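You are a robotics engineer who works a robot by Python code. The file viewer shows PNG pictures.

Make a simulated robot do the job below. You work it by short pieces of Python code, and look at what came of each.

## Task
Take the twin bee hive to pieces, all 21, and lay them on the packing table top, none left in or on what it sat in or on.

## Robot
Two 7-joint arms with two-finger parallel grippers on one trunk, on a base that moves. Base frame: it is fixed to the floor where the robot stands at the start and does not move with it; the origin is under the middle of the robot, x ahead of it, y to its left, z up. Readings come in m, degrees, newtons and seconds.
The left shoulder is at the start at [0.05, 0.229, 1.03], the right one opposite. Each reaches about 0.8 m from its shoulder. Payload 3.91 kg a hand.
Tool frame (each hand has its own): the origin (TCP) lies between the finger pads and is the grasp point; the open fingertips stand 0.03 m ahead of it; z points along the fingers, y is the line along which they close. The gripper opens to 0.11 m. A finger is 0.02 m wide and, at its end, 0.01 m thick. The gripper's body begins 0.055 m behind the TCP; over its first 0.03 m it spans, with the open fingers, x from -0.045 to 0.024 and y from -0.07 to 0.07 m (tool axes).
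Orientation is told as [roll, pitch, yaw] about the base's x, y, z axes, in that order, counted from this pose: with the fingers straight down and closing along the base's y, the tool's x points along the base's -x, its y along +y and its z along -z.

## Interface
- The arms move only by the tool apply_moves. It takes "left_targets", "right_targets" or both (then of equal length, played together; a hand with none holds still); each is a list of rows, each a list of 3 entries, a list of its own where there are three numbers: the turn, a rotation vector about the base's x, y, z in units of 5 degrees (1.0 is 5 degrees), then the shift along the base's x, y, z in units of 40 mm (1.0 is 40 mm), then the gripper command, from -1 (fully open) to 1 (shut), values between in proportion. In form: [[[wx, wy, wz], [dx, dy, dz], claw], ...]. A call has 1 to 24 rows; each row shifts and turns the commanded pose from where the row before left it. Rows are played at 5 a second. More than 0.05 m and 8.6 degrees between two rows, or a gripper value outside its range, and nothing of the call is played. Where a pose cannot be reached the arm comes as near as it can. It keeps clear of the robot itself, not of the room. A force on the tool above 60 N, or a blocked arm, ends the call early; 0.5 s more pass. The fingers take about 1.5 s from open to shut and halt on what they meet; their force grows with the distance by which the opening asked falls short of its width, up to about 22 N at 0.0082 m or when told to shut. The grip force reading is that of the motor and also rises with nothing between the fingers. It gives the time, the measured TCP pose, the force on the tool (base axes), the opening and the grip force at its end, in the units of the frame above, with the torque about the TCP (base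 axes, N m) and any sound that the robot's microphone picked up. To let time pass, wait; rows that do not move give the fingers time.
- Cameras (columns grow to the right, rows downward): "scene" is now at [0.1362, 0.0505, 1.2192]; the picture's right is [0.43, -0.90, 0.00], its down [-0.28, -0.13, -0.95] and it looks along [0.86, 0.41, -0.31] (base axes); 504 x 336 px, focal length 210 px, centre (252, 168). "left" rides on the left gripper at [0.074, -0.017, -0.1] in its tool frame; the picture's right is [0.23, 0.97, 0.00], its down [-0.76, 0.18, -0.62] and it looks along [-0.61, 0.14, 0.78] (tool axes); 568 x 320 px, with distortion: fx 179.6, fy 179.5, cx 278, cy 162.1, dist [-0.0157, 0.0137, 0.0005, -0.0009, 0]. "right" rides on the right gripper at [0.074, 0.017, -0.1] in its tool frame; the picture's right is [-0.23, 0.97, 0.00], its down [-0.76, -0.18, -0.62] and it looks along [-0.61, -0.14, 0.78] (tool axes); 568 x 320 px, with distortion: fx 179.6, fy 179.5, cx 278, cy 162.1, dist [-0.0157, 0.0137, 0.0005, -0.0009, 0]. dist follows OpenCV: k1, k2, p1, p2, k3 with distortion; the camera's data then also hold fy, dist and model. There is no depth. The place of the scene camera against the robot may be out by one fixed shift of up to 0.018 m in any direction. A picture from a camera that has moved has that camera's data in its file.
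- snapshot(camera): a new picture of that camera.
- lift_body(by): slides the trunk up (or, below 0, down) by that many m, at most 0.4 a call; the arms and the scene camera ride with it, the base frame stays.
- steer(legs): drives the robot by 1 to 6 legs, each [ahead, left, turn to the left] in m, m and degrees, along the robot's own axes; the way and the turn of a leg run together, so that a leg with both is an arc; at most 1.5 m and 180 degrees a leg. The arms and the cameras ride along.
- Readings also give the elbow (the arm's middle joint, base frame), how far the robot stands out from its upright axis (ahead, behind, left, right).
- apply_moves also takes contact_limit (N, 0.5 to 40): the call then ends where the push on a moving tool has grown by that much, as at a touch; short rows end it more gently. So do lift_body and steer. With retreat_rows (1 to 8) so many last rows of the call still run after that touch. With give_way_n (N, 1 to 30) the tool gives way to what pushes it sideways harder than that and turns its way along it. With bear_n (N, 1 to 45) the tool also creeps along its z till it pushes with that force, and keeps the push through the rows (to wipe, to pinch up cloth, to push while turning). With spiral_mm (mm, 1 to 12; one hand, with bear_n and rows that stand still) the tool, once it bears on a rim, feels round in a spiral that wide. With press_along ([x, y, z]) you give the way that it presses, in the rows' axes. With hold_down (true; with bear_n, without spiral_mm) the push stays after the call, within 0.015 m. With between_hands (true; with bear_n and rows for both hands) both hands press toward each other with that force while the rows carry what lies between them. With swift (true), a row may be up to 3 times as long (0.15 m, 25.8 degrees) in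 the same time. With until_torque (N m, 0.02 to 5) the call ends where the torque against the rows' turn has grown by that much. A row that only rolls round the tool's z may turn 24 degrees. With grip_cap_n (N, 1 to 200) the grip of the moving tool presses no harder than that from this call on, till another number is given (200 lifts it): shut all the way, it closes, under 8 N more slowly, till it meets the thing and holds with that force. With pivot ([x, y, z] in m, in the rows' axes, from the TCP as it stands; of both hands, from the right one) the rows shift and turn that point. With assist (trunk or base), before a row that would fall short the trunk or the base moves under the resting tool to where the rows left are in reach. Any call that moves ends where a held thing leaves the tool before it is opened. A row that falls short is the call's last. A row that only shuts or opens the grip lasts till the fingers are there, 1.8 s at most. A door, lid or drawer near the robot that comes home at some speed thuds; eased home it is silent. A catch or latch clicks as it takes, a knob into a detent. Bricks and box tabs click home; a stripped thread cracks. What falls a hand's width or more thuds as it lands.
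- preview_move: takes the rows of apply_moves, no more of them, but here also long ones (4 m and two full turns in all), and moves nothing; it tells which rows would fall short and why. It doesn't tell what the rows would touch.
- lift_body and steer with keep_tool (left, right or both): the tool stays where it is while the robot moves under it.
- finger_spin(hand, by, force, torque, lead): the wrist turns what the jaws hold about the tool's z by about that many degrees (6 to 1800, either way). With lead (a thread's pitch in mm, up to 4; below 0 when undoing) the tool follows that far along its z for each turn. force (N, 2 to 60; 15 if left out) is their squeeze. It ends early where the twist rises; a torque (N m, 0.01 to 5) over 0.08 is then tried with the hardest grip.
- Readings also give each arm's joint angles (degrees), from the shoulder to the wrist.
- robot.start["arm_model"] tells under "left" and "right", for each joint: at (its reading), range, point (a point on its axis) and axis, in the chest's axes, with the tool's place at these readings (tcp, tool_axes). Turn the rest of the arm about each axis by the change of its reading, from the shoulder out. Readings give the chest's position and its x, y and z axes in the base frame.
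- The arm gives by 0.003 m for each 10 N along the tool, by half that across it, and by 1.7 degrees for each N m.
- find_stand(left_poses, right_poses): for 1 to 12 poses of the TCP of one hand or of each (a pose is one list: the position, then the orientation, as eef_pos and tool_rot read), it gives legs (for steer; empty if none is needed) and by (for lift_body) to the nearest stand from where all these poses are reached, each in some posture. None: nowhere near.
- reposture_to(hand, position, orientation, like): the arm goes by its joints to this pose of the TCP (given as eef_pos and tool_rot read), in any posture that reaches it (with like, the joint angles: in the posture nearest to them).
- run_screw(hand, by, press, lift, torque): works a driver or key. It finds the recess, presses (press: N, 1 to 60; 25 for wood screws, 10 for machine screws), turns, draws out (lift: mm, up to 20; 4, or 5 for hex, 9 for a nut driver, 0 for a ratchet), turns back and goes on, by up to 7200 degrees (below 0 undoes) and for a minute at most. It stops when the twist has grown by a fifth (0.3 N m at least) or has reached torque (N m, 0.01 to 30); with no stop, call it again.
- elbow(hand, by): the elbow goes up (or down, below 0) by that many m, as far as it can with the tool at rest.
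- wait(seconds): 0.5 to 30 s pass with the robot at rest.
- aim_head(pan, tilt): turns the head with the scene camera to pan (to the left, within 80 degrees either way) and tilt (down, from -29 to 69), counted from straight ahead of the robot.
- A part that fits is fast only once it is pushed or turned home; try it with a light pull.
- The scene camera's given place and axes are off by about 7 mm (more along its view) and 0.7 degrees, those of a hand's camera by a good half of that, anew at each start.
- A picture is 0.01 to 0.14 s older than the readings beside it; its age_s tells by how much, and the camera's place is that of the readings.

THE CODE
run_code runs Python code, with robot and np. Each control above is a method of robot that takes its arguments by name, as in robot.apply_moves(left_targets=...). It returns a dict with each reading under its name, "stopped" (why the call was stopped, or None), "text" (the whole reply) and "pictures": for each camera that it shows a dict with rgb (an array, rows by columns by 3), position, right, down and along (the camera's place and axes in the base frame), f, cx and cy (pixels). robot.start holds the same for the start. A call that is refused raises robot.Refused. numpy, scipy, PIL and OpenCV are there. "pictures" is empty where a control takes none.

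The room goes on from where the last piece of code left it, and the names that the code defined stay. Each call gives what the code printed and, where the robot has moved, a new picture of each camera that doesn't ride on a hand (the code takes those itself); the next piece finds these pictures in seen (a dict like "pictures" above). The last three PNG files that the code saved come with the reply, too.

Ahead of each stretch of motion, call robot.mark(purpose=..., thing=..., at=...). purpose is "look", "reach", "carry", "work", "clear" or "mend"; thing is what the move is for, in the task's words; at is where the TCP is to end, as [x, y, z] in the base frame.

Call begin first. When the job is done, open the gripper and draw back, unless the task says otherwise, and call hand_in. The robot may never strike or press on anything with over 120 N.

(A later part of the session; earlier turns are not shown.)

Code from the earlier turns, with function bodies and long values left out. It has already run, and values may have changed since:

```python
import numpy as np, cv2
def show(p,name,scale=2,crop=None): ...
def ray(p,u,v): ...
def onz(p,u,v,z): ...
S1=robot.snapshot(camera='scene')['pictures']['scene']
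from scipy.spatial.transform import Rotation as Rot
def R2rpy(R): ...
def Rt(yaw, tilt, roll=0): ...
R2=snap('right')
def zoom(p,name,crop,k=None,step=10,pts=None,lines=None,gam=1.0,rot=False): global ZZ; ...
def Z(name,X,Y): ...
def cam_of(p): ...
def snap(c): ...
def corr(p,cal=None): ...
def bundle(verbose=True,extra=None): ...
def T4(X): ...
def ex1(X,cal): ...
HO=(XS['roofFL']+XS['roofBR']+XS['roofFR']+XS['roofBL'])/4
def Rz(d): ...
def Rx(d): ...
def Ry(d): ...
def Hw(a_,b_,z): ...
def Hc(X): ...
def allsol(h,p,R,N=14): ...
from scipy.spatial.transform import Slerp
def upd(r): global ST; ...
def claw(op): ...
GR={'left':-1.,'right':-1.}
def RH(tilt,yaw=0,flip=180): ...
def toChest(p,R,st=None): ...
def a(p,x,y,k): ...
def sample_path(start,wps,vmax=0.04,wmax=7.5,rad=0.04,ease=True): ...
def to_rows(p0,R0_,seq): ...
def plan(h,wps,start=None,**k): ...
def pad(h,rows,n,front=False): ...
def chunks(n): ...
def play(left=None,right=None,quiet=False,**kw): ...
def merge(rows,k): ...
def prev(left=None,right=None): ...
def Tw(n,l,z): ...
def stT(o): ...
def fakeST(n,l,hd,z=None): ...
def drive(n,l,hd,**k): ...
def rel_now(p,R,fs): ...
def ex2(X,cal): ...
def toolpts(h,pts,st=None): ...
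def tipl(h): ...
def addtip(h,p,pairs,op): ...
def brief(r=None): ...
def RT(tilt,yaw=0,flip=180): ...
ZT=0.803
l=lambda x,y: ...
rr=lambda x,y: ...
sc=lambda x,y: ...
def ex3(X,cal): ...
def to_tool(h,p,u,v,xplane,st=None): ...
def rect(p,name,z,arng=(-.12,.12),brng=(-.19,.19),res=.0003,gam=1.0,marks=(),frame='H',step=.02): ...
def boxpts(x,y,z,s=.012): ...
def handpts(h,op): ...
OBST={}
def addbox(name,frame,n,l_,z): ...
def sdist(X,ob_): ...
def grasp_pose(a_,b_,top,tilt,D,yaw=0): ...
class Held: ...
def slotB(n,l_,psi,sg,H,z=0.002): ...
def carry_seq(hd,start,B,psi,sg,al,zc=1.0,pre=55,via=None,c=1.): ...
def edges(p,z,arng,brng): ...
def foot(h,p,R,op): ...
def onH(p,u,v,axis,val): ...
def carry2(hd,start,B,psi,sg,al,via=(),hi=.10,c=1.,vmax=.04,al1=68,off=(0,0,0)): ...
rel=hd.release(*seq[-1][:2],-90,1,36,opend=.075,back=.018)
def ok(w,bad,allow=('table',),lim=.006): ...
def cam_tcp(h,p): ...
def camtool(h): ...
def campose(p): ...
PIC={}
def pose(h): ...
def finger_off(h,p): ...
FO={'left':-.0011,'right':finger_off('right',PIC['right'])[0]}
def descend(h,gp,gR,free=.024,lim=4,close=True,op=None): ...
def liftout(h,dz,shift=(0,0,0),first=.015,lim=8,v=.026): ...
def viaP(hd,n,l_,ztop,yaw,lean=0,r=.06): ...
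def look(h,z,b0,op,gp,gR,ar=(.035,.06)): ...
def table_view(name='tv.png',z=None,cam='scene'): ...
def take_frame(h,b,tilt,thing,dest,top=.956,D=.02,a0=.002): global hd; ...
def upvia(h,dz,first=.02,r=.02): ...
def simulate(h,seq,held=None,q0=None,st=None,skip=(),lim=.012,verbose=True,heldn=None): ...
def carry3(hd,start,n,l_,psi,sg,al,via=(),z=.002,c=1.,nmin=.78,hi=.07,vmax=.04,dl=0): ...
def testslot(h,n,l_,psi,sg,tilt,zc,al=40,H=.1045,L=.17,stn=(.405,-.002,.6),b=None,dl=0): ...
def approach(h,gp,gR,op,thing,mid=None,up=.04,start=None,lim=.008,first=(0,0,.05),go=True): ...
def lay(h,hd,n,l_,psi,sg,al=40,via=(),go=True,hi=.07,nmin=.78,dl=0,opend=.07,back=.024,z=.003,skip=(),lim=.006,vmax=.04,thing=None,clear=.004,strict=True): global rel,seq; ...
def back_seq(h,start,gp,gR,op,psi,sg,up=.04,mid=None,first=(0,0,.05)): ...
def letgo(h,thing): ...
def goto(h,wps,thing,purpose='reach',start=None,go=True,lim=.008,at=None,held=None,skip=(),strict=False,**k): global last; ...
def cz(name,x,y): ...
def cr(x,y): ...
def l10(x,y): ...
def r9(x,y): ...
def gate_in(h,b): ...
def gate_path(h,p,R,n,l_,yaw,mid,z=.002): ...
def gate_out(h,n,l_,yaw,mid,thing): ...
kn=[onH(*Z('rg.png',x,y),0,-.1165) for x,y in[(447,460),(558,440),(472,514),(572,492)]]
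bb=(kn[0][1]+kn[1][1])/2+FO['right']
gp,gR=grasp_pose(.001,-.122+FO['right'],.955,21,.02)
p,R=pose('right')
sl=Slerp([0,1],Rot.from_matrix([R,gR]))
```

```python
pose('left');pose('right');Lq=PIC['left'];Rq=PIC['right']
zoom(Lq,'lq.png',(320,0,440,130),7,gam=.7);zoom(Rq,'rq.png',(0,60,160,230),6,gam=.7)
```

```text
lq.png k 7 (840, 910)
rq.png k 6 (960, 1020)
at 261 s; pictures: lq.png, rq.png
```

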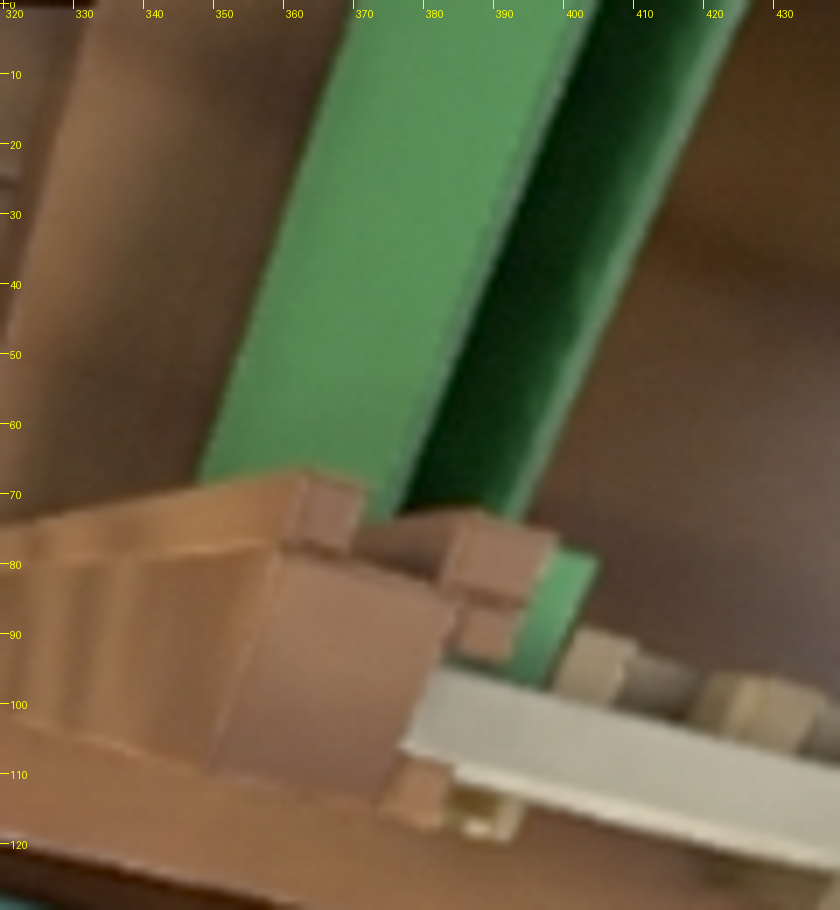

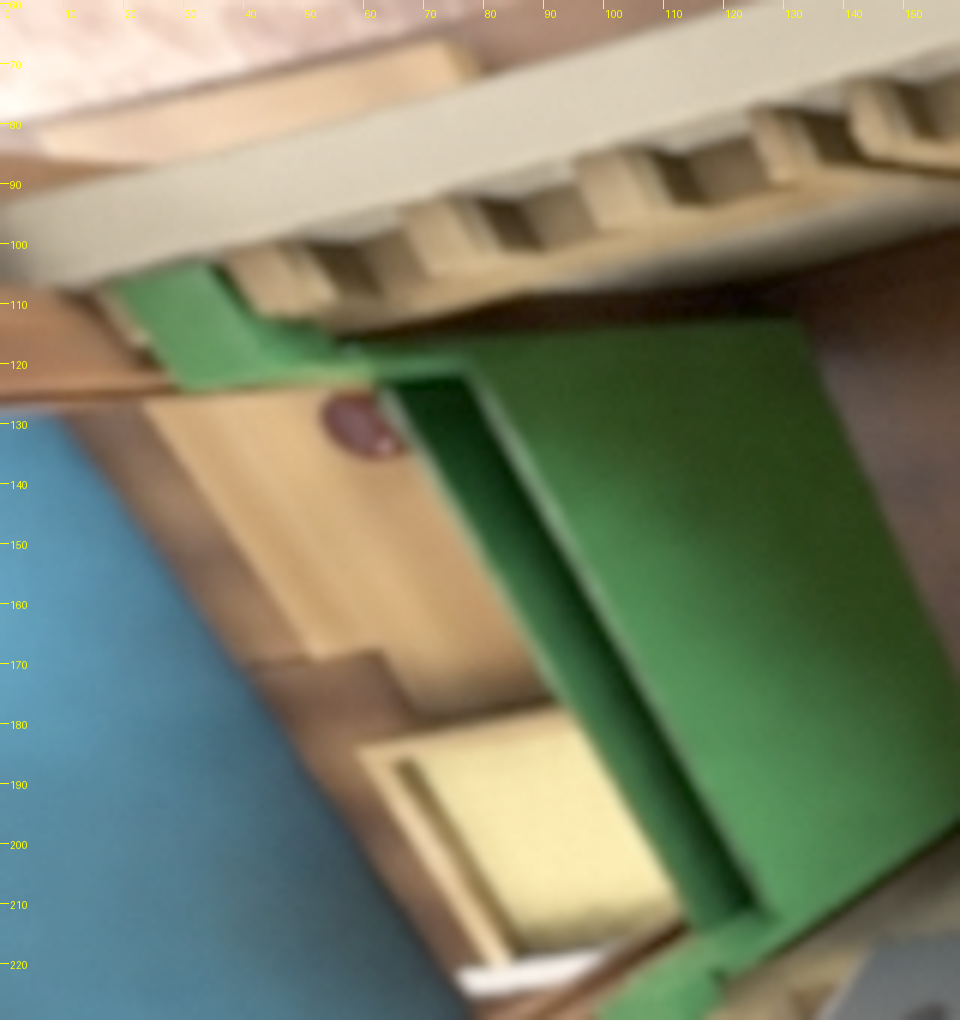

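```python
def line2(*obs):
    A=[];bv=[]
    for p,u,v in obs:
        o,d=ray(p,u,v);o=np.array([*(Rz(-26)@(o-HO))[:2],o[2]]);d=Rz(-26)@d
        nrm=np.array([d[2],-d[1]]);nrm/=np.linalg.norm(nrm);A.append(nrm);bv.append(nrm@o[1:])
    return np.linalg.lstsq(np.array(A),np.array(bv),rcond=None)[0].round(4)
ri=line2(cz('lq.png',638,265),cz('rq.png',626,650));ro=line2(cz('lq.png',482,265),cz('rq.png',533,650));print(ri,ro)
print('bottom',onH(*Z('lq.png',265,265),1,ro[0]),onH(*Z('rq.png',880,500),1,ri[0]),onH(*Z('rq.png',795,318),1,ri[0]),'rim back corner',onH(*Z('rq.png',470,362),1,ri[0]))
```

```text
[0.11   0.9314] [0.1328 0.9299]
bottom [-0.0071  0.1328  0.844 ] [0.0212 0.11   0.8534] [0.0712 0.11   0.8538] rim back corner [0.0665 0.11   0.9298]
at 261 s; pictures: none, as the robot has not moved
```

```python
OBST.pop('hivebody')
addbox('wallF','H',(-.106,-.072),(-.15,.15),(.83,.961));addbox('wallB','H',(.074,.102),(-.15,.15),(.83,.961))
gL,gRL=grasp_pose(.004,.122+FO['left'],.930,14,.016)
print('feeder grasp check');simulate('left',[(gL,gRL,claw(.04))],lim=.02)
gp,gR=grasp_pose(.001,-.122+.0004,.955,21,.02)
if descend('right',gp,gR):
    p0,R0_=pose('right');hdR=Held('right',p0,R0_,Hw(.001,Hc(p0)[1],.955),Rz(26),.122,.1,.0145,.02)
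    rR=to_rows(p0,R0_,sample_path((p0,R0_,1.),[dict(p=p0+[0,0,.02],v=.009,r=.004),dict(p=p0+[0,0,.148],v=.026)]))
    pl,Rl_=pose('left')
    sqL=sample_path((pl,Rl_,GR['left']),[dict(p=gL+[0,0,.085],R=gRL,r=.03,c=claw(.04)),dict(p=gL+[0,0,.045],v=.018)]);simulate('left',sqL,lim=.015)
    rL=to_rows(pl,Rl_,sqL);o=prev(left=rL,right=rR)
    if 'every row is in reach' in o['text']:
        robot.mark(purpose='carry',thing='right feeder insert',at=list(Tw(.58,-.47,.88)))
        play(left=rL,right=rR);look('left',.930,.122,.04,gL,gRL,ar=(.03,.055))
```

```text
feeder grasp check
1 poses; unreachable [] 
 close: {('body', 'post-11'): (0.0089, 0)} 
 qmin [  82.   16.  -94.   47.   81.  -68. -146.] qmax [  82.   16.  -94.   47.   81.  -68. -146.] qend [  82.   16.  -94.   47.   81.  -68. -146.]
t 264.0 stopped:  base [ 0.4053 -0.0019 24.9   ] chest z 1.2254
  left H [-0.1431  0.2363  1.0392] T [0.9221 0.2785 1.0392] rot [0.0, 16.0, -154.3] F [-0.2, -1.0, 0.3] M [0.04, 0.01, 0.01] op 0.05 0.0 q [  93   56  -95  101   80  -77 -132] el [0.64 0.48 1.23]
  right H [-0.0066 -0.1192  0.9662] T [ 1.0691 -0.0728  0.9662] rot [0.1, 21.2, -153.8] F [0.2, 0.1, 0.4] M [-0.01, -0.06, -0.01] op 0.013 22.0 q [  85    9  -99   50   78  -64 -136] el [ 0.77 -0.25  1.2 ]
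  > stops so far: 1
8 poses; unreachable [] 
 close: {} 
 qmin [  87.   18.  -95.   50.   80.  -77. -145.] qmax [  93.   53.  -93.   98.   84.  -72. -132.] qend [  87.   18.  -94.   50.   83.  -72. -145.]
9 rows: every row is in reach
t 266.2 stopped:  base [ 0.4053 -0.0019 24.9   ] chest z 1.2306
  left H [-0.0016  0.1206  0.9887] T [1.067  0.1671 0.9887] rot [0.0, 14.1, -154.0] F [-0.9, 0.4, 0.5] M [0.0, -0.01, -0.02] op 0.0402 0.0 q [  85   17  -92   49   81  -72 -145] el [0.76 0.3  1.2 ]
  right H [-0.0072 -0.1189  1.1149] T [ 1.0685 -0.0725  1.1149] rot [0.1, 21.0, -153.7] F [1.1, -0.5, 0.6] M [0.02, 0.01, 0.01] op 0.013 22.5 q [  98   10  -93   51   84  -77 -139] el [ 0.76 -0.26  1.27]
  > stops so far: 1
tcp [-0.0024  0.1216  0.9886] [  -0.1   14.1 -153.9] finger (0.0009, 0.0604) edges [135.4, 132.0, 120.0, 114.2, 110.8]
at 266 s; pictures: scene, rect.png
```

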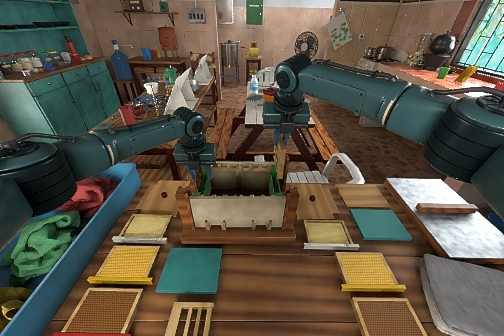

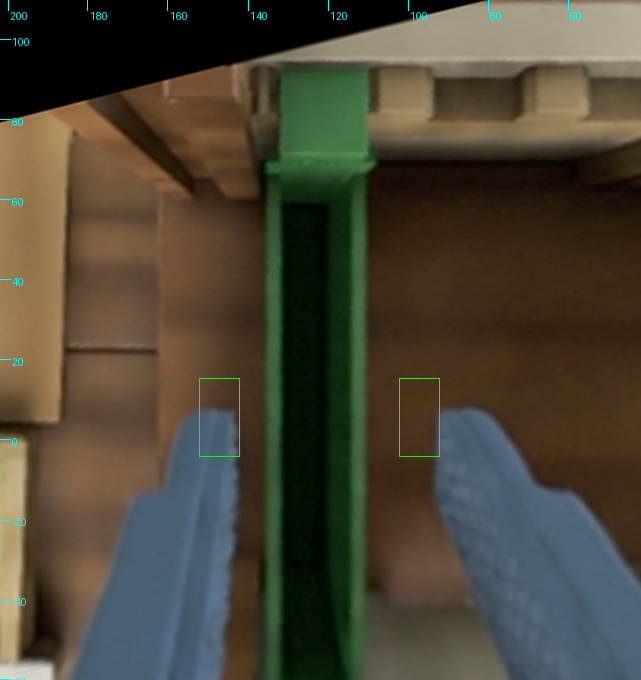

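```python
gL,gRL=grasp_pose(.004,.1231+.0005,.930,14,.016)
robot.mark(purpose='reach',thing='left feeder',at=list(gL))
if descend('left',gL,gRL):
    p0,R0_=pose('left');hdL=Held('left',p0,R0_,Hw(.0015,Hc(p0)[1],.930),Rz(26),.17,.079,.0246,.016)
    robot.mark(purpose='carry',thing='left feeder',at=list(Tw(.60,.35,.87)))
    r=play(left=plan('left',[dict(p=p0+[0,0,.02],v=.009,r=.004),dict(p=p0+[0,0,.158],v=.026)]))
    Sp=snap('scene');zoom(Sp,'s.png',(150,110,320,210),7,gam=.8);p,R=pose('left');print(Hc(p))
```

```text
t 269.3 stopped:  base [ 0.4053 -0.0019 24.9   ] chest z 1.2306
  left H [0.0001 0.1216 0.9452] T [1.0687 0.1681 0.9452] rot [-0.1, 13.6, -154.0] F [0.7, 0.7, 0.2] M [0.04, 0.0, 0.01] op 0.0235 21.8 q [  81   15  -92   44   80  -69 -147] el [0.75 0.29 1.18]
  right H [-0.0069 -0.1189  1.1146] T [ 1.0687 -0.0725  1.1146] rot [0.1, 21.1, -153.8] F [0.5, -0.8, 0.6] M [-0.02, -0.02, 0.01] op 0.013 22.0 q [  98   10  -93   51   84  -77 -139] el [ 0.76 -0.26  1.27]
  > stops so far: 1
t 271.5 stopped:  base [ 0.4053 -0.0019 24.9   ] chest z 1.2275
  left H [-0.0013  0.1224  1.1044] T [1.0672 0.1689 1.1044] rot [-0.1, 13.6, -154.0] F [-0.3, 0.2, 0.0] M [0.03, -0.02, 0.01] op 0.0235 22.2 q [  96   17  -90   48   86  -84 -148] el [0.75 0.3  1.26]
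  right H [-0.0066 -0.119   1.1147] T [ 1.0691 -0.0726  1.1147] rot [0.1, 21.1, -153.7] F [0.4, 1.4, -0.6] M [-0.02, 0.04, 0.02] op 0.013 22.2 q [  98   10  -93   51   84  -78 -139] el [ 0.76 -0.26  1.27]
  > stops so far: 1
s.png k 7 (1190, 700)
[-0.0013  0.1233  1.1045]
at 272 s; pictures: scene, s.png
```

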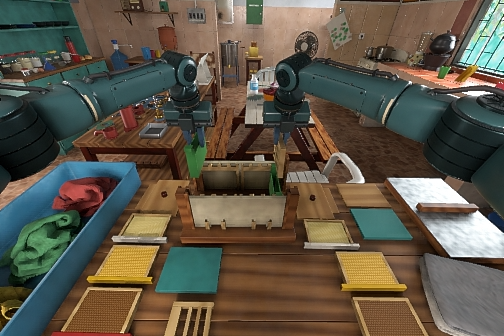

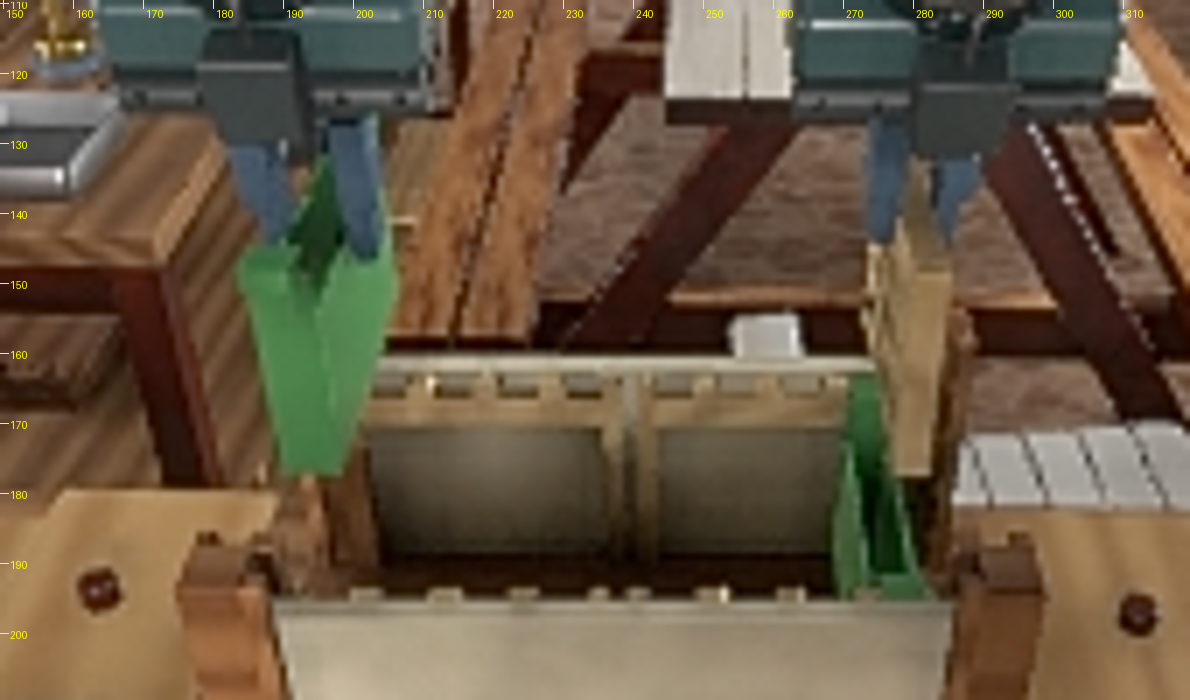

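```python
bot=onH(*Z('s.png',311,473),0,-.066);top=onH(*Z('s.png',262,262),0,-.083);print(bot,top,'TCP-bottom',p[2]-bot[2],'model',-(-hdL.p[2]-hdL.H), 'ladder',onH(*Z('s.png',908,477),0,-.06),pose('right')[0][2])
r=drive(.19,0,.6)
table_view();S20=snap('scene');show(S20,'scene.png',2.8)
```

```text
[-0.066   0.1234  1.0096] [-0.083   0.1219  1.1175] TCP-bottom 0.09494269692805979 model 0.09445757791592162 ladder [-0.06   -0.12    1.0044] 1.115241517588867
leg [-0.215  0.004  0.   ]
t 273.5 stopped:  base [ 0.1914  0.002  24.3   ] chest z 1.2276
  left H [-0.2154  0.1315  1.1035] T [0.853  0.1716 1.1035] rot [0.0, 13.9, -154.1] F [-0.5, -0.1, -1.6] M [0.01, 0.0, -0.01] op 0.0235 21.8 q [  96   17  -90   48   86  -83 -147] el [0.54 0.31 1.26]
  right H [-0.2205 -0.1102  1.1151] T [ 0.855  -0.0702  1.1151] rot [0.1, 21.1, -153.8] F [-0.1, 0.1, -0.2] M [-0.01, -0.06, -0.04] op 0.013 21.7 q [  98   10  -93   51   84  -78 -139] el [ 0.55 -0.26  1.27]
  > stops so far: 1
at 274 s; pictures: scene, tv.png, scene.png
```

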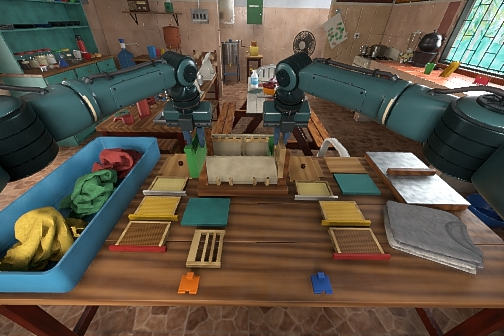

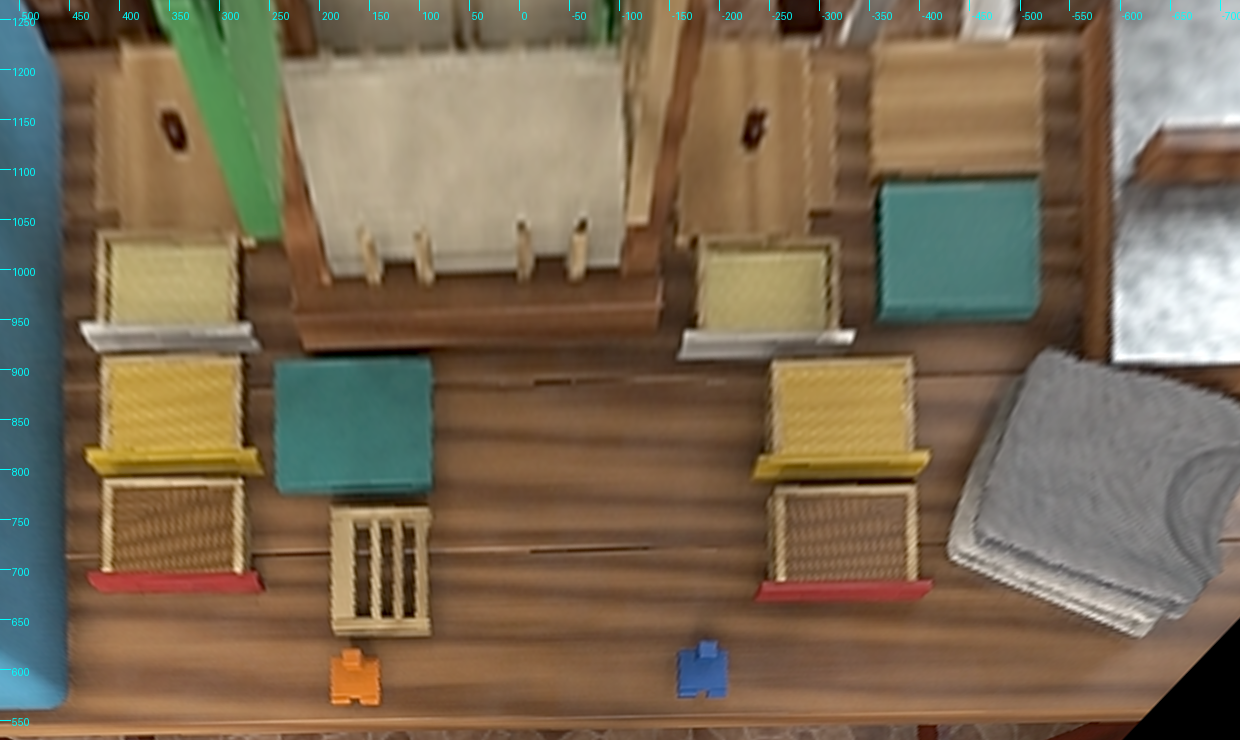

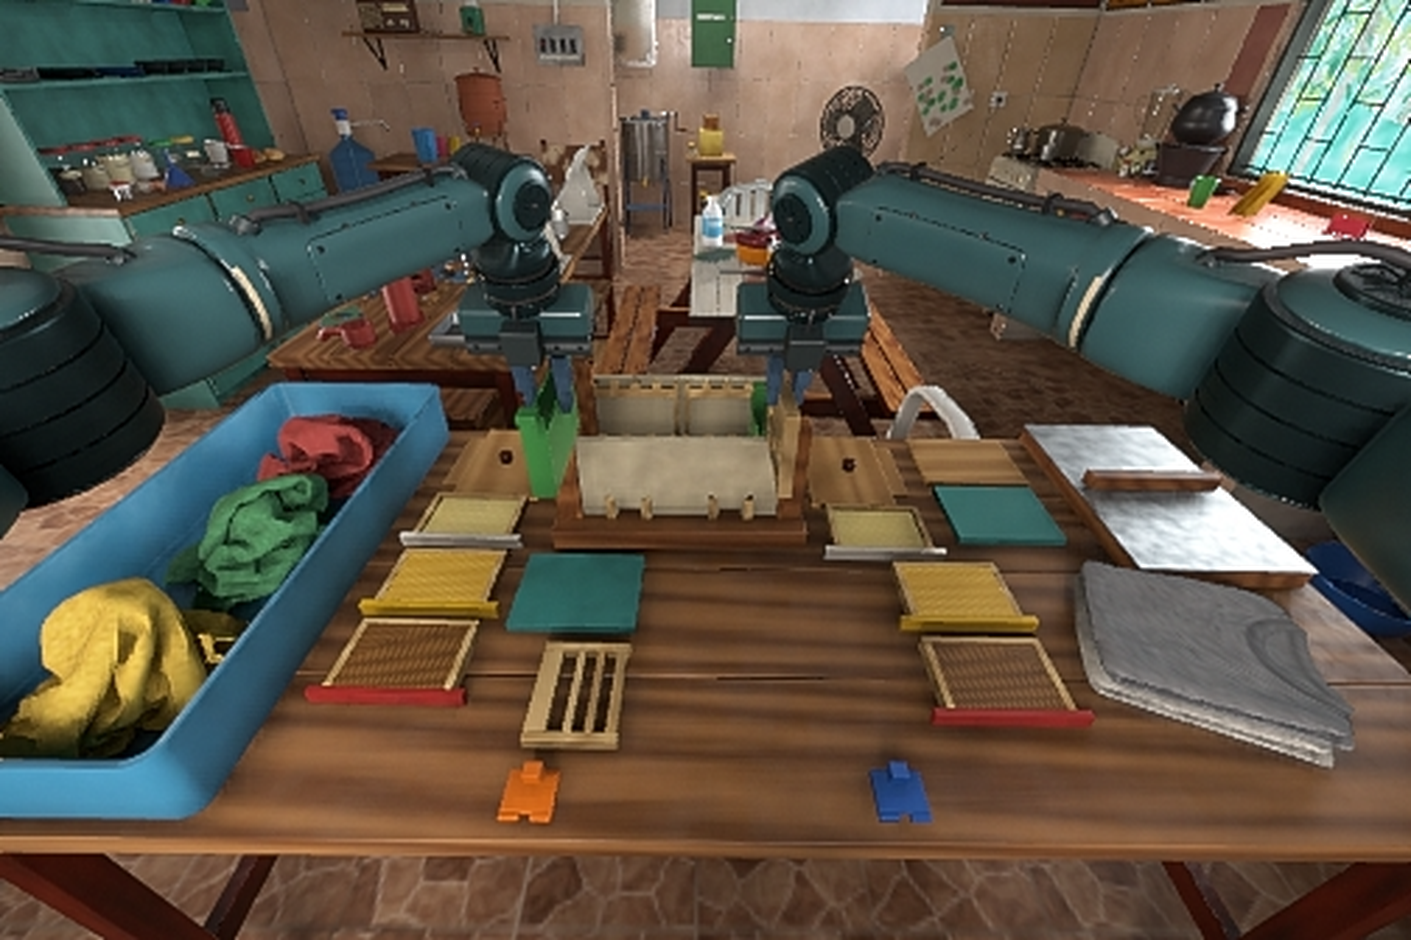

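```python
OBST['cloth']=(Rz(24.3-22),Tw(.775,-.566,.82),np.array([.098,.108,.018]))
addbox('redL','T',(.689,.793),(.26,.432),(ZT,ZT+.019));addbox('redR','T',(.677,.783),(-.41,-.237),(ZT,ZT+.019))
_pts=Held.pts
via=[viaP(hdL,.76,.29,1.04,45,-14,r=.05)]
hdL.pts=lambda:np.vstack([(boxpts((-.068,.068),(-.0123,.0123),(-.079,0),.015)-hdL.p)@hdL.R]+[(boxpts(sorted((s_*.064,s_*.085)),(-.0095,.0095),(0,.028),.012)-hdL.p)@hdL.R for s_ in(1,-1)])
if lay('left',hdL,.6305,.345,90,-1,al=38,via=via,nmin=.64,hi=.06,thing='left feeder',lim=.003,back=.022,opend=.075):
    show(PIC['left'],'left.png',1.5)
```

```text
27 poses; unreachable [] 
 close: {('held', 'redL'): (0.0051, 18), ('held', 'table'): (0.003, 18), ('finger', 'table'): (0.0041, 22)} 
 qmin [  51.   21. -105.   53.  -14.  -83. -142.] qmax [ 96.  74. -90. 127.  86. -65.  14.] qend [  51.   73. -105.  127.  -14.  -68.   13.]
28 rows: every row is in reach
t 277.8 stopped:  base [ 0.1909  0.002  24.3   ] chest z 1.2275
  left H [-0.4604  0.3087  0.8727] T [0.6028 0.3415 0.8727] rot [52.7, 8.0, -54.8] F [-0.3, 0.0, -0.4] M [0.01, 0.05, 0.02] op 0.0235 22.2 q [  54   70 -104  122  -10  -66   11] el [0.34 0.52 1.15]
  right H [-0.2206 -0.1103  1.1149] T [ 0.8549 -0.0702  1.1149] rot [0.1, 21.1, -153.8] F [1.0, -0.2, 0.3] M [0.0, -0.03, -0.02] op 0.013 22.7 q [  98   10  -93   51   84  -78 -139] el [ 0.55 -0.26  1.27]
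  > stops so far: 1
off target [-0.0019 -0.0006 -0.0016] 0.2
at 278 s; pictures: scene, left.png
```

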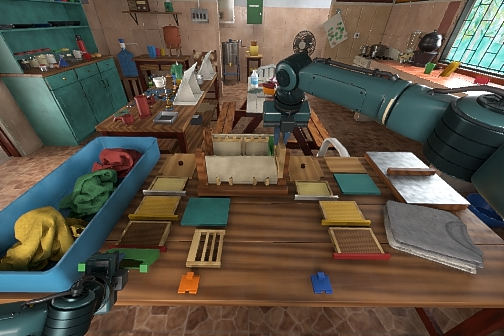

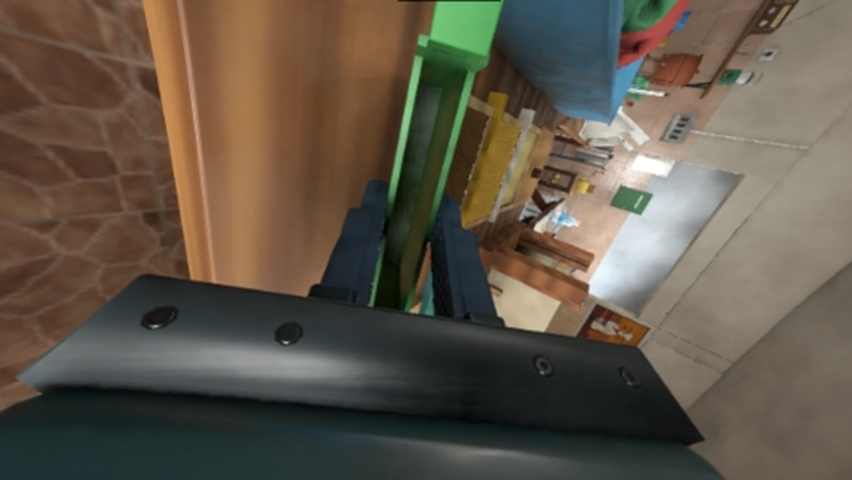

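```python
letgo('left','left feeder')
addbox('feedL','T',(.565,.675),(.26,.43),(ZT,ZT+.025))
p,R=rel[-1][:2]
Rw=Rz(26+90)@Rt(180,-8)
sl=Slerp([0,1],Rot.from_matrix([R,Rw]))
goto('left',[dict(p=p+Tw(0,0,.05),R=sl(.08).as_matrix(),v=.025,r=.02),dict(p=Tw(.68,.29,1.0),R=sl(.7).as_matrix(),r=.05),dict(p=Tw(.73,.22,1.06),R=Rw,c=claw(.045))],'left feeder','clear',start=rel[-1],lim=.005)
via=[viaP(hdR,.77,-.30,1.07,-45,12,r=.05)]
if lay('right',hdR,.6125,-.462,-90,1,al=36,via=via,nmin=.61,hi=.085,thing='right feeder insert',lim=.001,back=.024,opend=.075):
    show(PIC['right'],'right.png',1.5)
```

```text
release: None [0.2, 0.2, 0.3] ['stops so far: 1']
11 poses; unreachable [] 
 close: {('finger', 'feedL'): (0.0028, 0)} 
 qmin [  53.   41. -104.   81.  -11.  -91.  -48.] qmax [ 87.  80. -82. 134.  93. -65.  11.] qend [ 87.  41. -82.  81.  93. -91. -48.]
11 rows: every row is in reach
NOT RUN
28 poses; unreachable [] 
 close: {('held', 'cloth'): (0.0143, 17), ('held', 'redR'): (0.0059, 18), ('held', 'table'): (0.003, 19), ('finger', 'table'): (0.0042, 23)} 
 qmin [  64.   14. -123.   57.  -24.  -77. -134.] qmax [ 99.  93. -94. 127.  83. -55.  24.] qend [  65.   88. -123.  122.  -24.  -59.   23.]
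28 rows: every row is in reach
t 284.6 stopped:  base [ 0.1909  0.002  24.3   ] chest z 1.2298
  left H [-0.4908  0.311   0.8759] T [0.5723 0.3429 0.8759] rot [53.0, 8.3, -54.8] F [-0.3, -0.5, 0.4] M [-0.01, -0.01, 0.02] op 0.0746 0.0 q [  51   73 -105  126  -15  -68   13] el [0.32 0.52 1.16]
  right H [-0.5106 -0.4836  0.8777] T [ 0.5762 -0.4519  0.8777] rot [-55.7, 12.5, 97.1] F [-0.2, 0.2, 0.7] M [-0.02, 0.02, 0.02] op 0.013 22.5 q [  65   84 -119  118  -18  -58   20] el [ 0.29 -0.53  1.2 ]
  > stops so far: 1
off target [ 0.0007  0.0011 -0.0002] 0.1
at 285 s; pictures: scene, right.png
```

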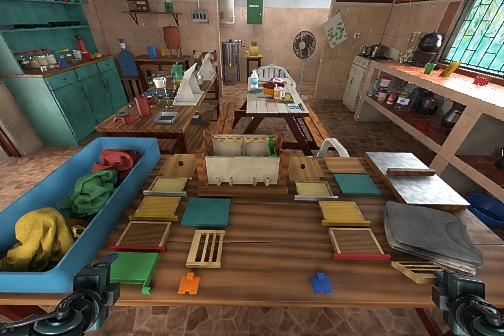

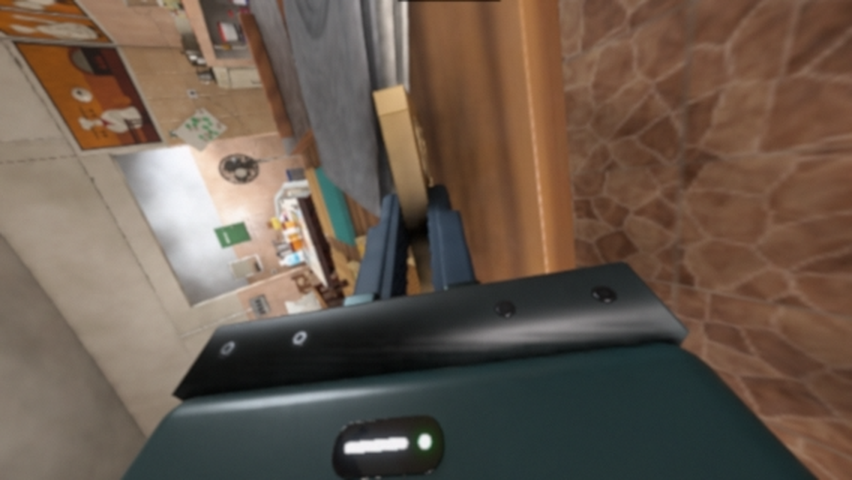

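```python
letgo('right','right feeder insert')
addbox('ladR','T',(.563,.668),(-.523,-.40),(ZT,ZT+.015))
OBST.pop('feedL');addbox('feedL','T',(.59,.675),(.275,.415),(ZT,ZT+.025))
home2=(.402,.03,.5);FS=fakeST(*home2)
gF,gRF=grasp_pose(.005,-.122+.0004,.930,16,.015)
print('feeder R grasp');simulate('right',[(gF,gRF,claw(.04)),(gF+[0,0,.16],gRF,claw(.04))],lim=.02,st=FS,q0=[85,9,-99,50,78,-64,-136])
pR,RR=rel_now(gF+[0,0,.09],gRF,FS);pL,RL=rel_now(Tw(.95,.23,1.06),Rw,FS)
p,R=pose('left');sl=Slerp([0,1],Rot.from_matrix([R,RL]))
sqL=sample_path((p,R,GR['left']),[dict(p=p+Tw(0,0,.05),R=sl(.08).as_matrix(),v=.025,r=.02),dict(p=Tw(.68,.28,1.0),R=sl(.7).as_matrix(),r=.05),dict(p=pL,R=RL,c=claw(.045))]);simulate('left',sqL)
pr,Rr_=pose('right');sl=Slerp([0,1],Rot.from_matrix([Rr_,RR]))
sqR=sample_path((pr,Rr_,GR['right']),[dict(p=pr+Tw(0,0,.05),R=sl(.06).as_matrix(),v=.025,r=.02),dict(p=Tw(.70,-.30,1.01),R=sl(.5).as_matrix(),r=.06),dict(p=pR,R=RR,c=claw(.04))],wmax=8.2);simulate('right',sqR)
rL=to_rows(p,R,sqL);rR=to_rows(pr,Rr_,sqR);o=prev(left=rL,right=rR)
if 'every row is in reach' in o['text']:
    robot.mark(purpose='reach',thing='right feeder',at=list(gF))
    play(left=rL,right=rR);table_view()
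```

```text
release: None [-0.4, 0.3, -0.2] ['stops so far: 1']
feeder R grasp
2 poses; unreachable [] 
 close: {('body', 'post-1-1'): (0.0071, 0)} 
 qmin [  82.    7.  -97.   38.   82.  -82. -148.] qmax [  96.    9.  -89.   42.   84.  -65. -147.] qend [  96.    9.  -89.   42.   84.  -82. -148.]
11 poses; unreachable [] 
 close: {} 
 qmin [  53.   37. -104.   78.  -12.  -91.  -48.] qmax [ 87.  79. -82. 134.  92. -65.  11.] qend [ 87.  37. -82.  78.  92. -91. -48.]
16 poses; unreachable [] 
 close: {} 
 qmin [  62.   10. -119.   44.  -23.  -74. -146.] qmax [ 91.  97. -94. 130.  84. -51.  19.] qend [  91.   10.  -94.   44.   84.  -74. -146.]
16 rows: every row is in reach
t 290.9 stopped:  base [ 0.1909  0.002  24.3   ] chest z 1.2303
  left H [-0.3274  0.1646  1.0601] T [0.74   0.2014 1.0601] rot [0.1, -7.8, -64.2] F [-0.1, 0.2, 0.3] M [0.0, 0.01, -0.02] op 0.0451 0.0 q [ 88  37 -84  78  93 -90 -48] el [0.5  0.41 1.22]
  right H [-0.2137 -0.1446  1.0367] T [ 0.8628 -0.1043  1.0367] rot [-0.2, 15.9, -154.0] F [-1.3, 0.5, -0.2] M [-0.02, -0.02, 0.01] op 0.0403 0.0 q [  91   10  -97   44   87  -73 -146] el [ 0.55 -0.26  1.24]
  > stops so far: 1
at 291 s; pictures: scene, tv.png
```

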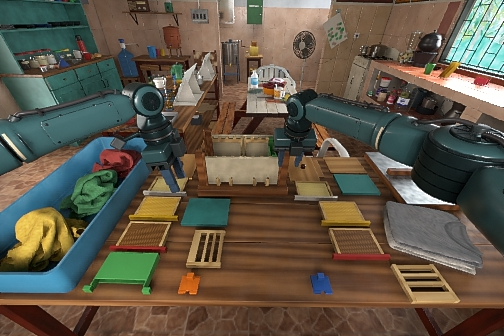

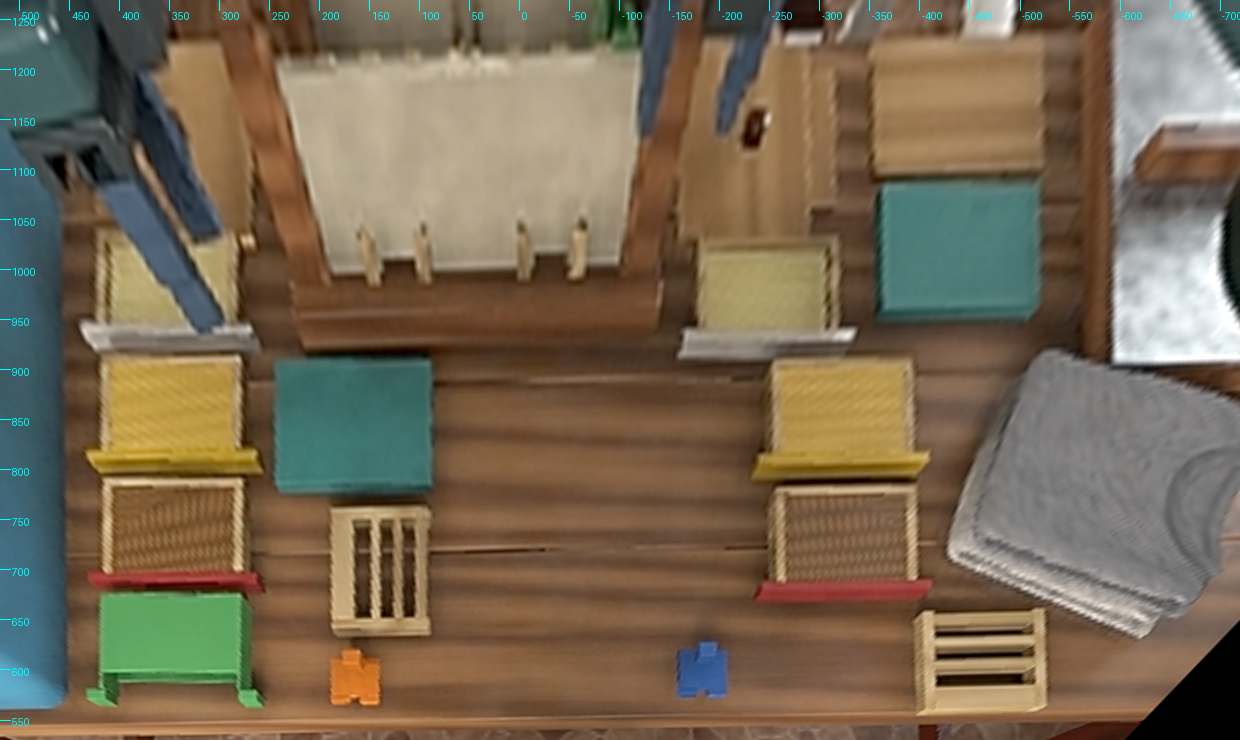

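```python
r=drive(*home2)
if not r['stopped']:
    r=play(right=plan('right',[dict(p=gF+[0,0,.045],R=gRF,v=.02)]),quiet=True)
    look('right',.930,-.122,.04,gF,gRF,ar=(.03,.055));pose('left');show(PIC['left'],'left.png',2)
```

```text
leg [0.211 0.027 0.5  ]
t 292.9 stopped:  base [ 0.4039  0.0339 25.    ] chest z 1.2307
  left H [-0.117   0.1934  1.0593] T [0.9494 0.2364 1.0593] rot [0.0, -7.7, -63.5] F [-0.7, 0.1, -0.1] M [-0.02, 0.01, 0.03] op 0.0451 0.2 q [ 88  37 -84  78  93 -90 -48] el [0.7  0.44 1.22]
  right H [-0.001  -0.1149  1.0357] T [ 1.0746 -0.0684  1.0357] rot [-0.1, 15.8, -153.5] F [0.7, 0.7, 0.7] M [0.02, 0.07, 0.02] op 0.0403 0.0 q [  91   10  -97   44   87  -73 -146] el [ 0.77 -0.23  1.23]
  > stops so far: 1
tcp [-0.0012 -0.1212  0.992 ] [  -0.2   15.9 -153.9] finger (0.0, 0.061) edges [-107.8, -111.4, -119.0, -128.6, -131.6, -134.4]
at 294 s; pictures: scene, rect.png, left.png
```

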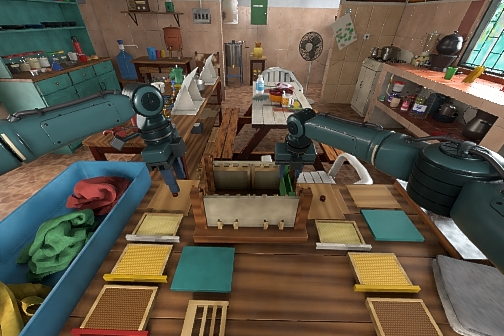

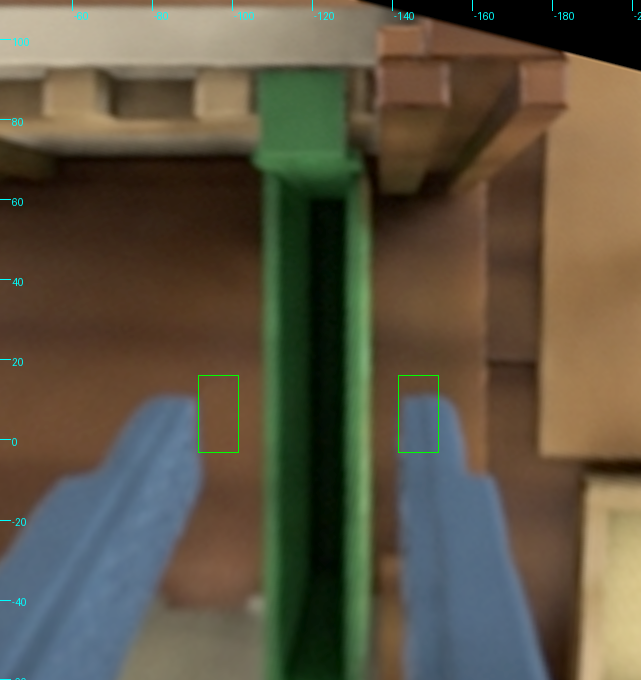

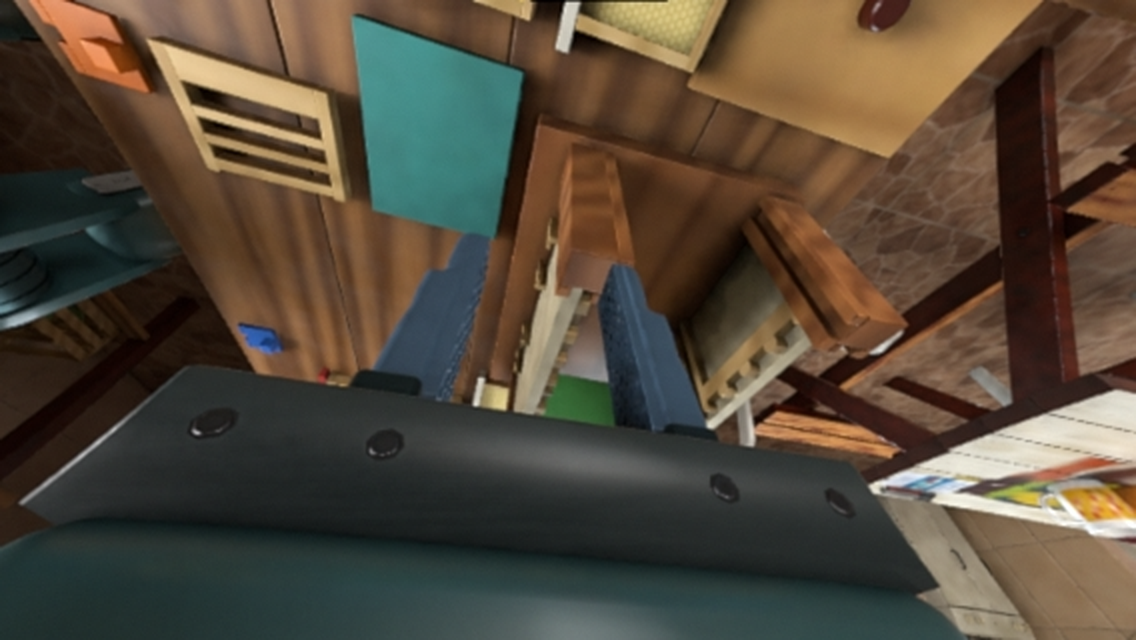

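```python
gF,gRF=grasp_pose(.005,-.1211+.0003,.930,16,.015)
if descend('right',gF,gRF):
    p0,R0_=pose('right');hdR=Held('right',p0,R0_,Hw(.0015,Hc(p0)[1],.930),Rz(26),.17,.079,.0246,.015)
    hdR.pts=lambda:np.vstack([(boxpts((-.068,.068),(-.0123,.0123),(-.079,0),.015)-hdR.p)@hdR.R]+[(boxpts(sorted((s_*.064,s_*.085)),(-.0095,.0095),(0,.028),.012)-hdR.p)@hdR.R for s_ in(1,-1)])
    sqR=sample_path((p0,R0_,1.),[dict(p=p0+[0,0,.02],v=.009,r=.004),dict(p=p0+[0,0,.162],v=.026,r=.015),viaP(hdR,1.0,-.22,1.09,-35,0)])
    qs,w,bad=simulate('right',sqR,hdR.pts())
    gW=Hw(-.0845,.003,.9665)
    pl,Rl_=pose('left');sqL=sample_path((pl,Rl_,GR['left']),[dict(p=gW+[0,0,.085],R=Rw,r=.03,v=.03),dict(p=gW+[0,0,.045],v=.018)]);qs,w2,bad=simulate('left',sqL)
    rR=to_rows(p0,R0_,sqR);rL=to_rows(pl,Rl_,sqL);rL=pad('left',rL,len(rL)+len(rR)-6,front=True);o=prev(left=rL,right=rR)
    if 'every row is in reach' in o['text'] and ok(w,[]) and ok(w2,[]):
        robot.mark(purpose='carry',thing='right feeder',at=list(Tw(.59,-.30,.87)))
        play(left=rL,right=rR);p,R=pose('left');print(Hc(p),R2rpy(R),finger_off('left',PIC['left']))
        rect(PIC['left'],'rect.png',.96,(-.14,-.02),(-.08,.12),res=.0002,marks=foot('left',gW,Rw,.045),gam=.8);show(PIC['left'],'left.png',2)
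```

```text
t 297.3 stopped:  base [ 0.4045  0.0339 25.    ] chest z 1.2307
  left H [-0.1169  0.1935  1.0597] T [0.9496 0.2365 1.0597] rot [0.0, -7.7, -63.5] F [0.3, 0.1, 1.0] M [0.0, -0.02, 0.02] op 0.0451 0.2 q [ 88  37 -84  78  93 -90 -48] el [0.71 0.44 1.22]
  right H [-0.0019 -0.12    0.9455] T [ 1.0738 -0.0734  0.9455] rot [0.0, 16.4, -154.0] F [-0.3, 0.2, 0.9] M [0.0, -0.02, -0.01] op 0.0231 22.0 q [  82    9  -97   41   82  -65 -146] el [ 0.76 -0.22  1.19]
  > stops so far: 1
14 poses; unreachable [] 
 close: {('body', 'post-1-1'): (0.0092, 0)} 
 qmin [  83.   10.  -97.   42.   82.  -88. -146.] qmax [ 101.   38.  -93.   78.   87.  -66. -105.] qend [ 101.   38.  -97.   78.   83.  -88. -105.]
10 poses; unreachable [] 
 close: {} 
 qmin [ 85.   4. -86.  49.  90. -89. -47.] qmax [ 89.  35. -84.  77.  93. -84. -42.] qend [ 85.   4. -86.  49.  90. -84. -44.]
18 rows: every row is in reach
STOPPED stopped in row 5 (right hand): the arm was blocked; the commanded pose is now the measured one
t 299.9 stopped: stopped in row 5 (right hand): the arm was blocked; the comm base [ 0.4009  0.0292 25.2   ] chest z 1.2252
  left H [-0.1164  0.1938  1.0498] T [0.95   0.2368 1.0498] rot [-0.1, -7.9, -63.4] F [-0.8, -1.0, 0.7] M [0.0, 0.0, 0.0] op 0.0451 0.1 q [ 87  37 -83  78  93 -89 -48] el [0.71 0.44 1.22]
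  right H [-0.0004 -0.1215  0.9737] T [ 1.0754 -0.0749  0.9737] rot [0.0, 16.4, -154.0] F [0.4, 0.0, -1.0] M [-0.03, 0.03, 0.01] op 0.0231 22.0 q [  85   10  -95   44   82  -68 -145] el [ 0.76 -0.23  1.2 ]
  > the trunk leant on something, up to 93 N
  > hardest press of base, trunk or arm so far: 82 N
  > stops so far: 2
[-0.1185  0.1946  1.0492] [ -0.12758666  -7.9578357  -63.52230614] (0.0007, 0.0647)
at 300 s; hardest press of base, trunk or arm so far: 82 N; pictures: scene, rect.png, left.png
```

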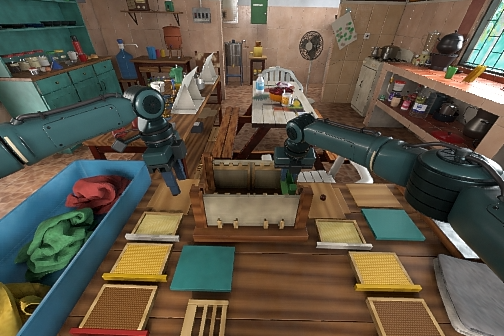

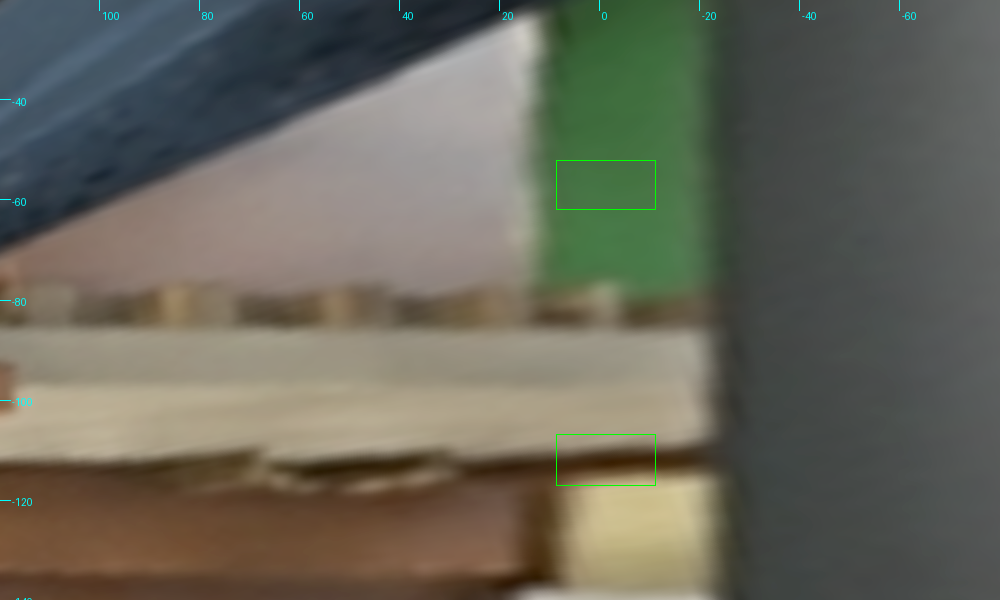

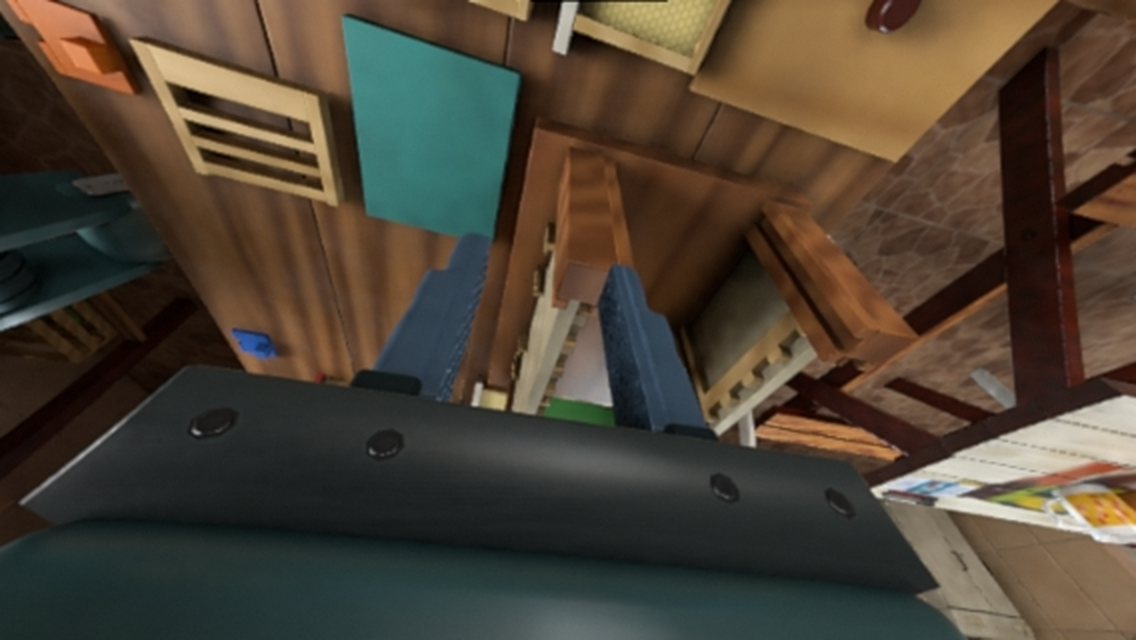

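```python
robot.mark(purpose='mend',thing='trunk clear of the packing table',at=list(pose('right')[0]))
r=upd(robot.lift_body(by=-0.05,keep_tool='both'));brief()
table_view();p,R=pose('right');print(Hc(p));rect(PIC['right'],'rect.png',.96,(-.06,.11),(-.2,-.04),res=.00025,gam=.8)
```

```text
t 301.4 stopped:  base [ 0.4005  0.029  25.2   ] chest z 1.1787
  left H [-0.1171  0.194   1.0488] T [0.9494 0.237  1.0488] rot [0.0, -7.7, -63.5] F [0.1, 0.4, -0.7] M [-0.01, -0.03, -0.01] op 0.0451 0.1 q [ 91  36 -81  77  95 -94 -48] el [0.71 0.43 1.19]
  right H [-0.0009 -0.121   0.9744] T [ 1.0748 -0.0744  0.9744] rot [0.0, 16.3, -154.0] F [0.7, -0.2, -1.4] M [0.0, -0.02, 0.02] op 0.0231 21.9 q [  89   12  -94   46   83  -73 -145] el [ 0.77 -0.23  1.17]
  > hardest press of base, trunk or arm so far: 82 N
  > stops so far: 2
[-0.0015 -0.1213  0.9748]
at 301 s; hardest press of base, trunk or arm so far: 82 N; pictures: scene, tv.png, rect.png
```

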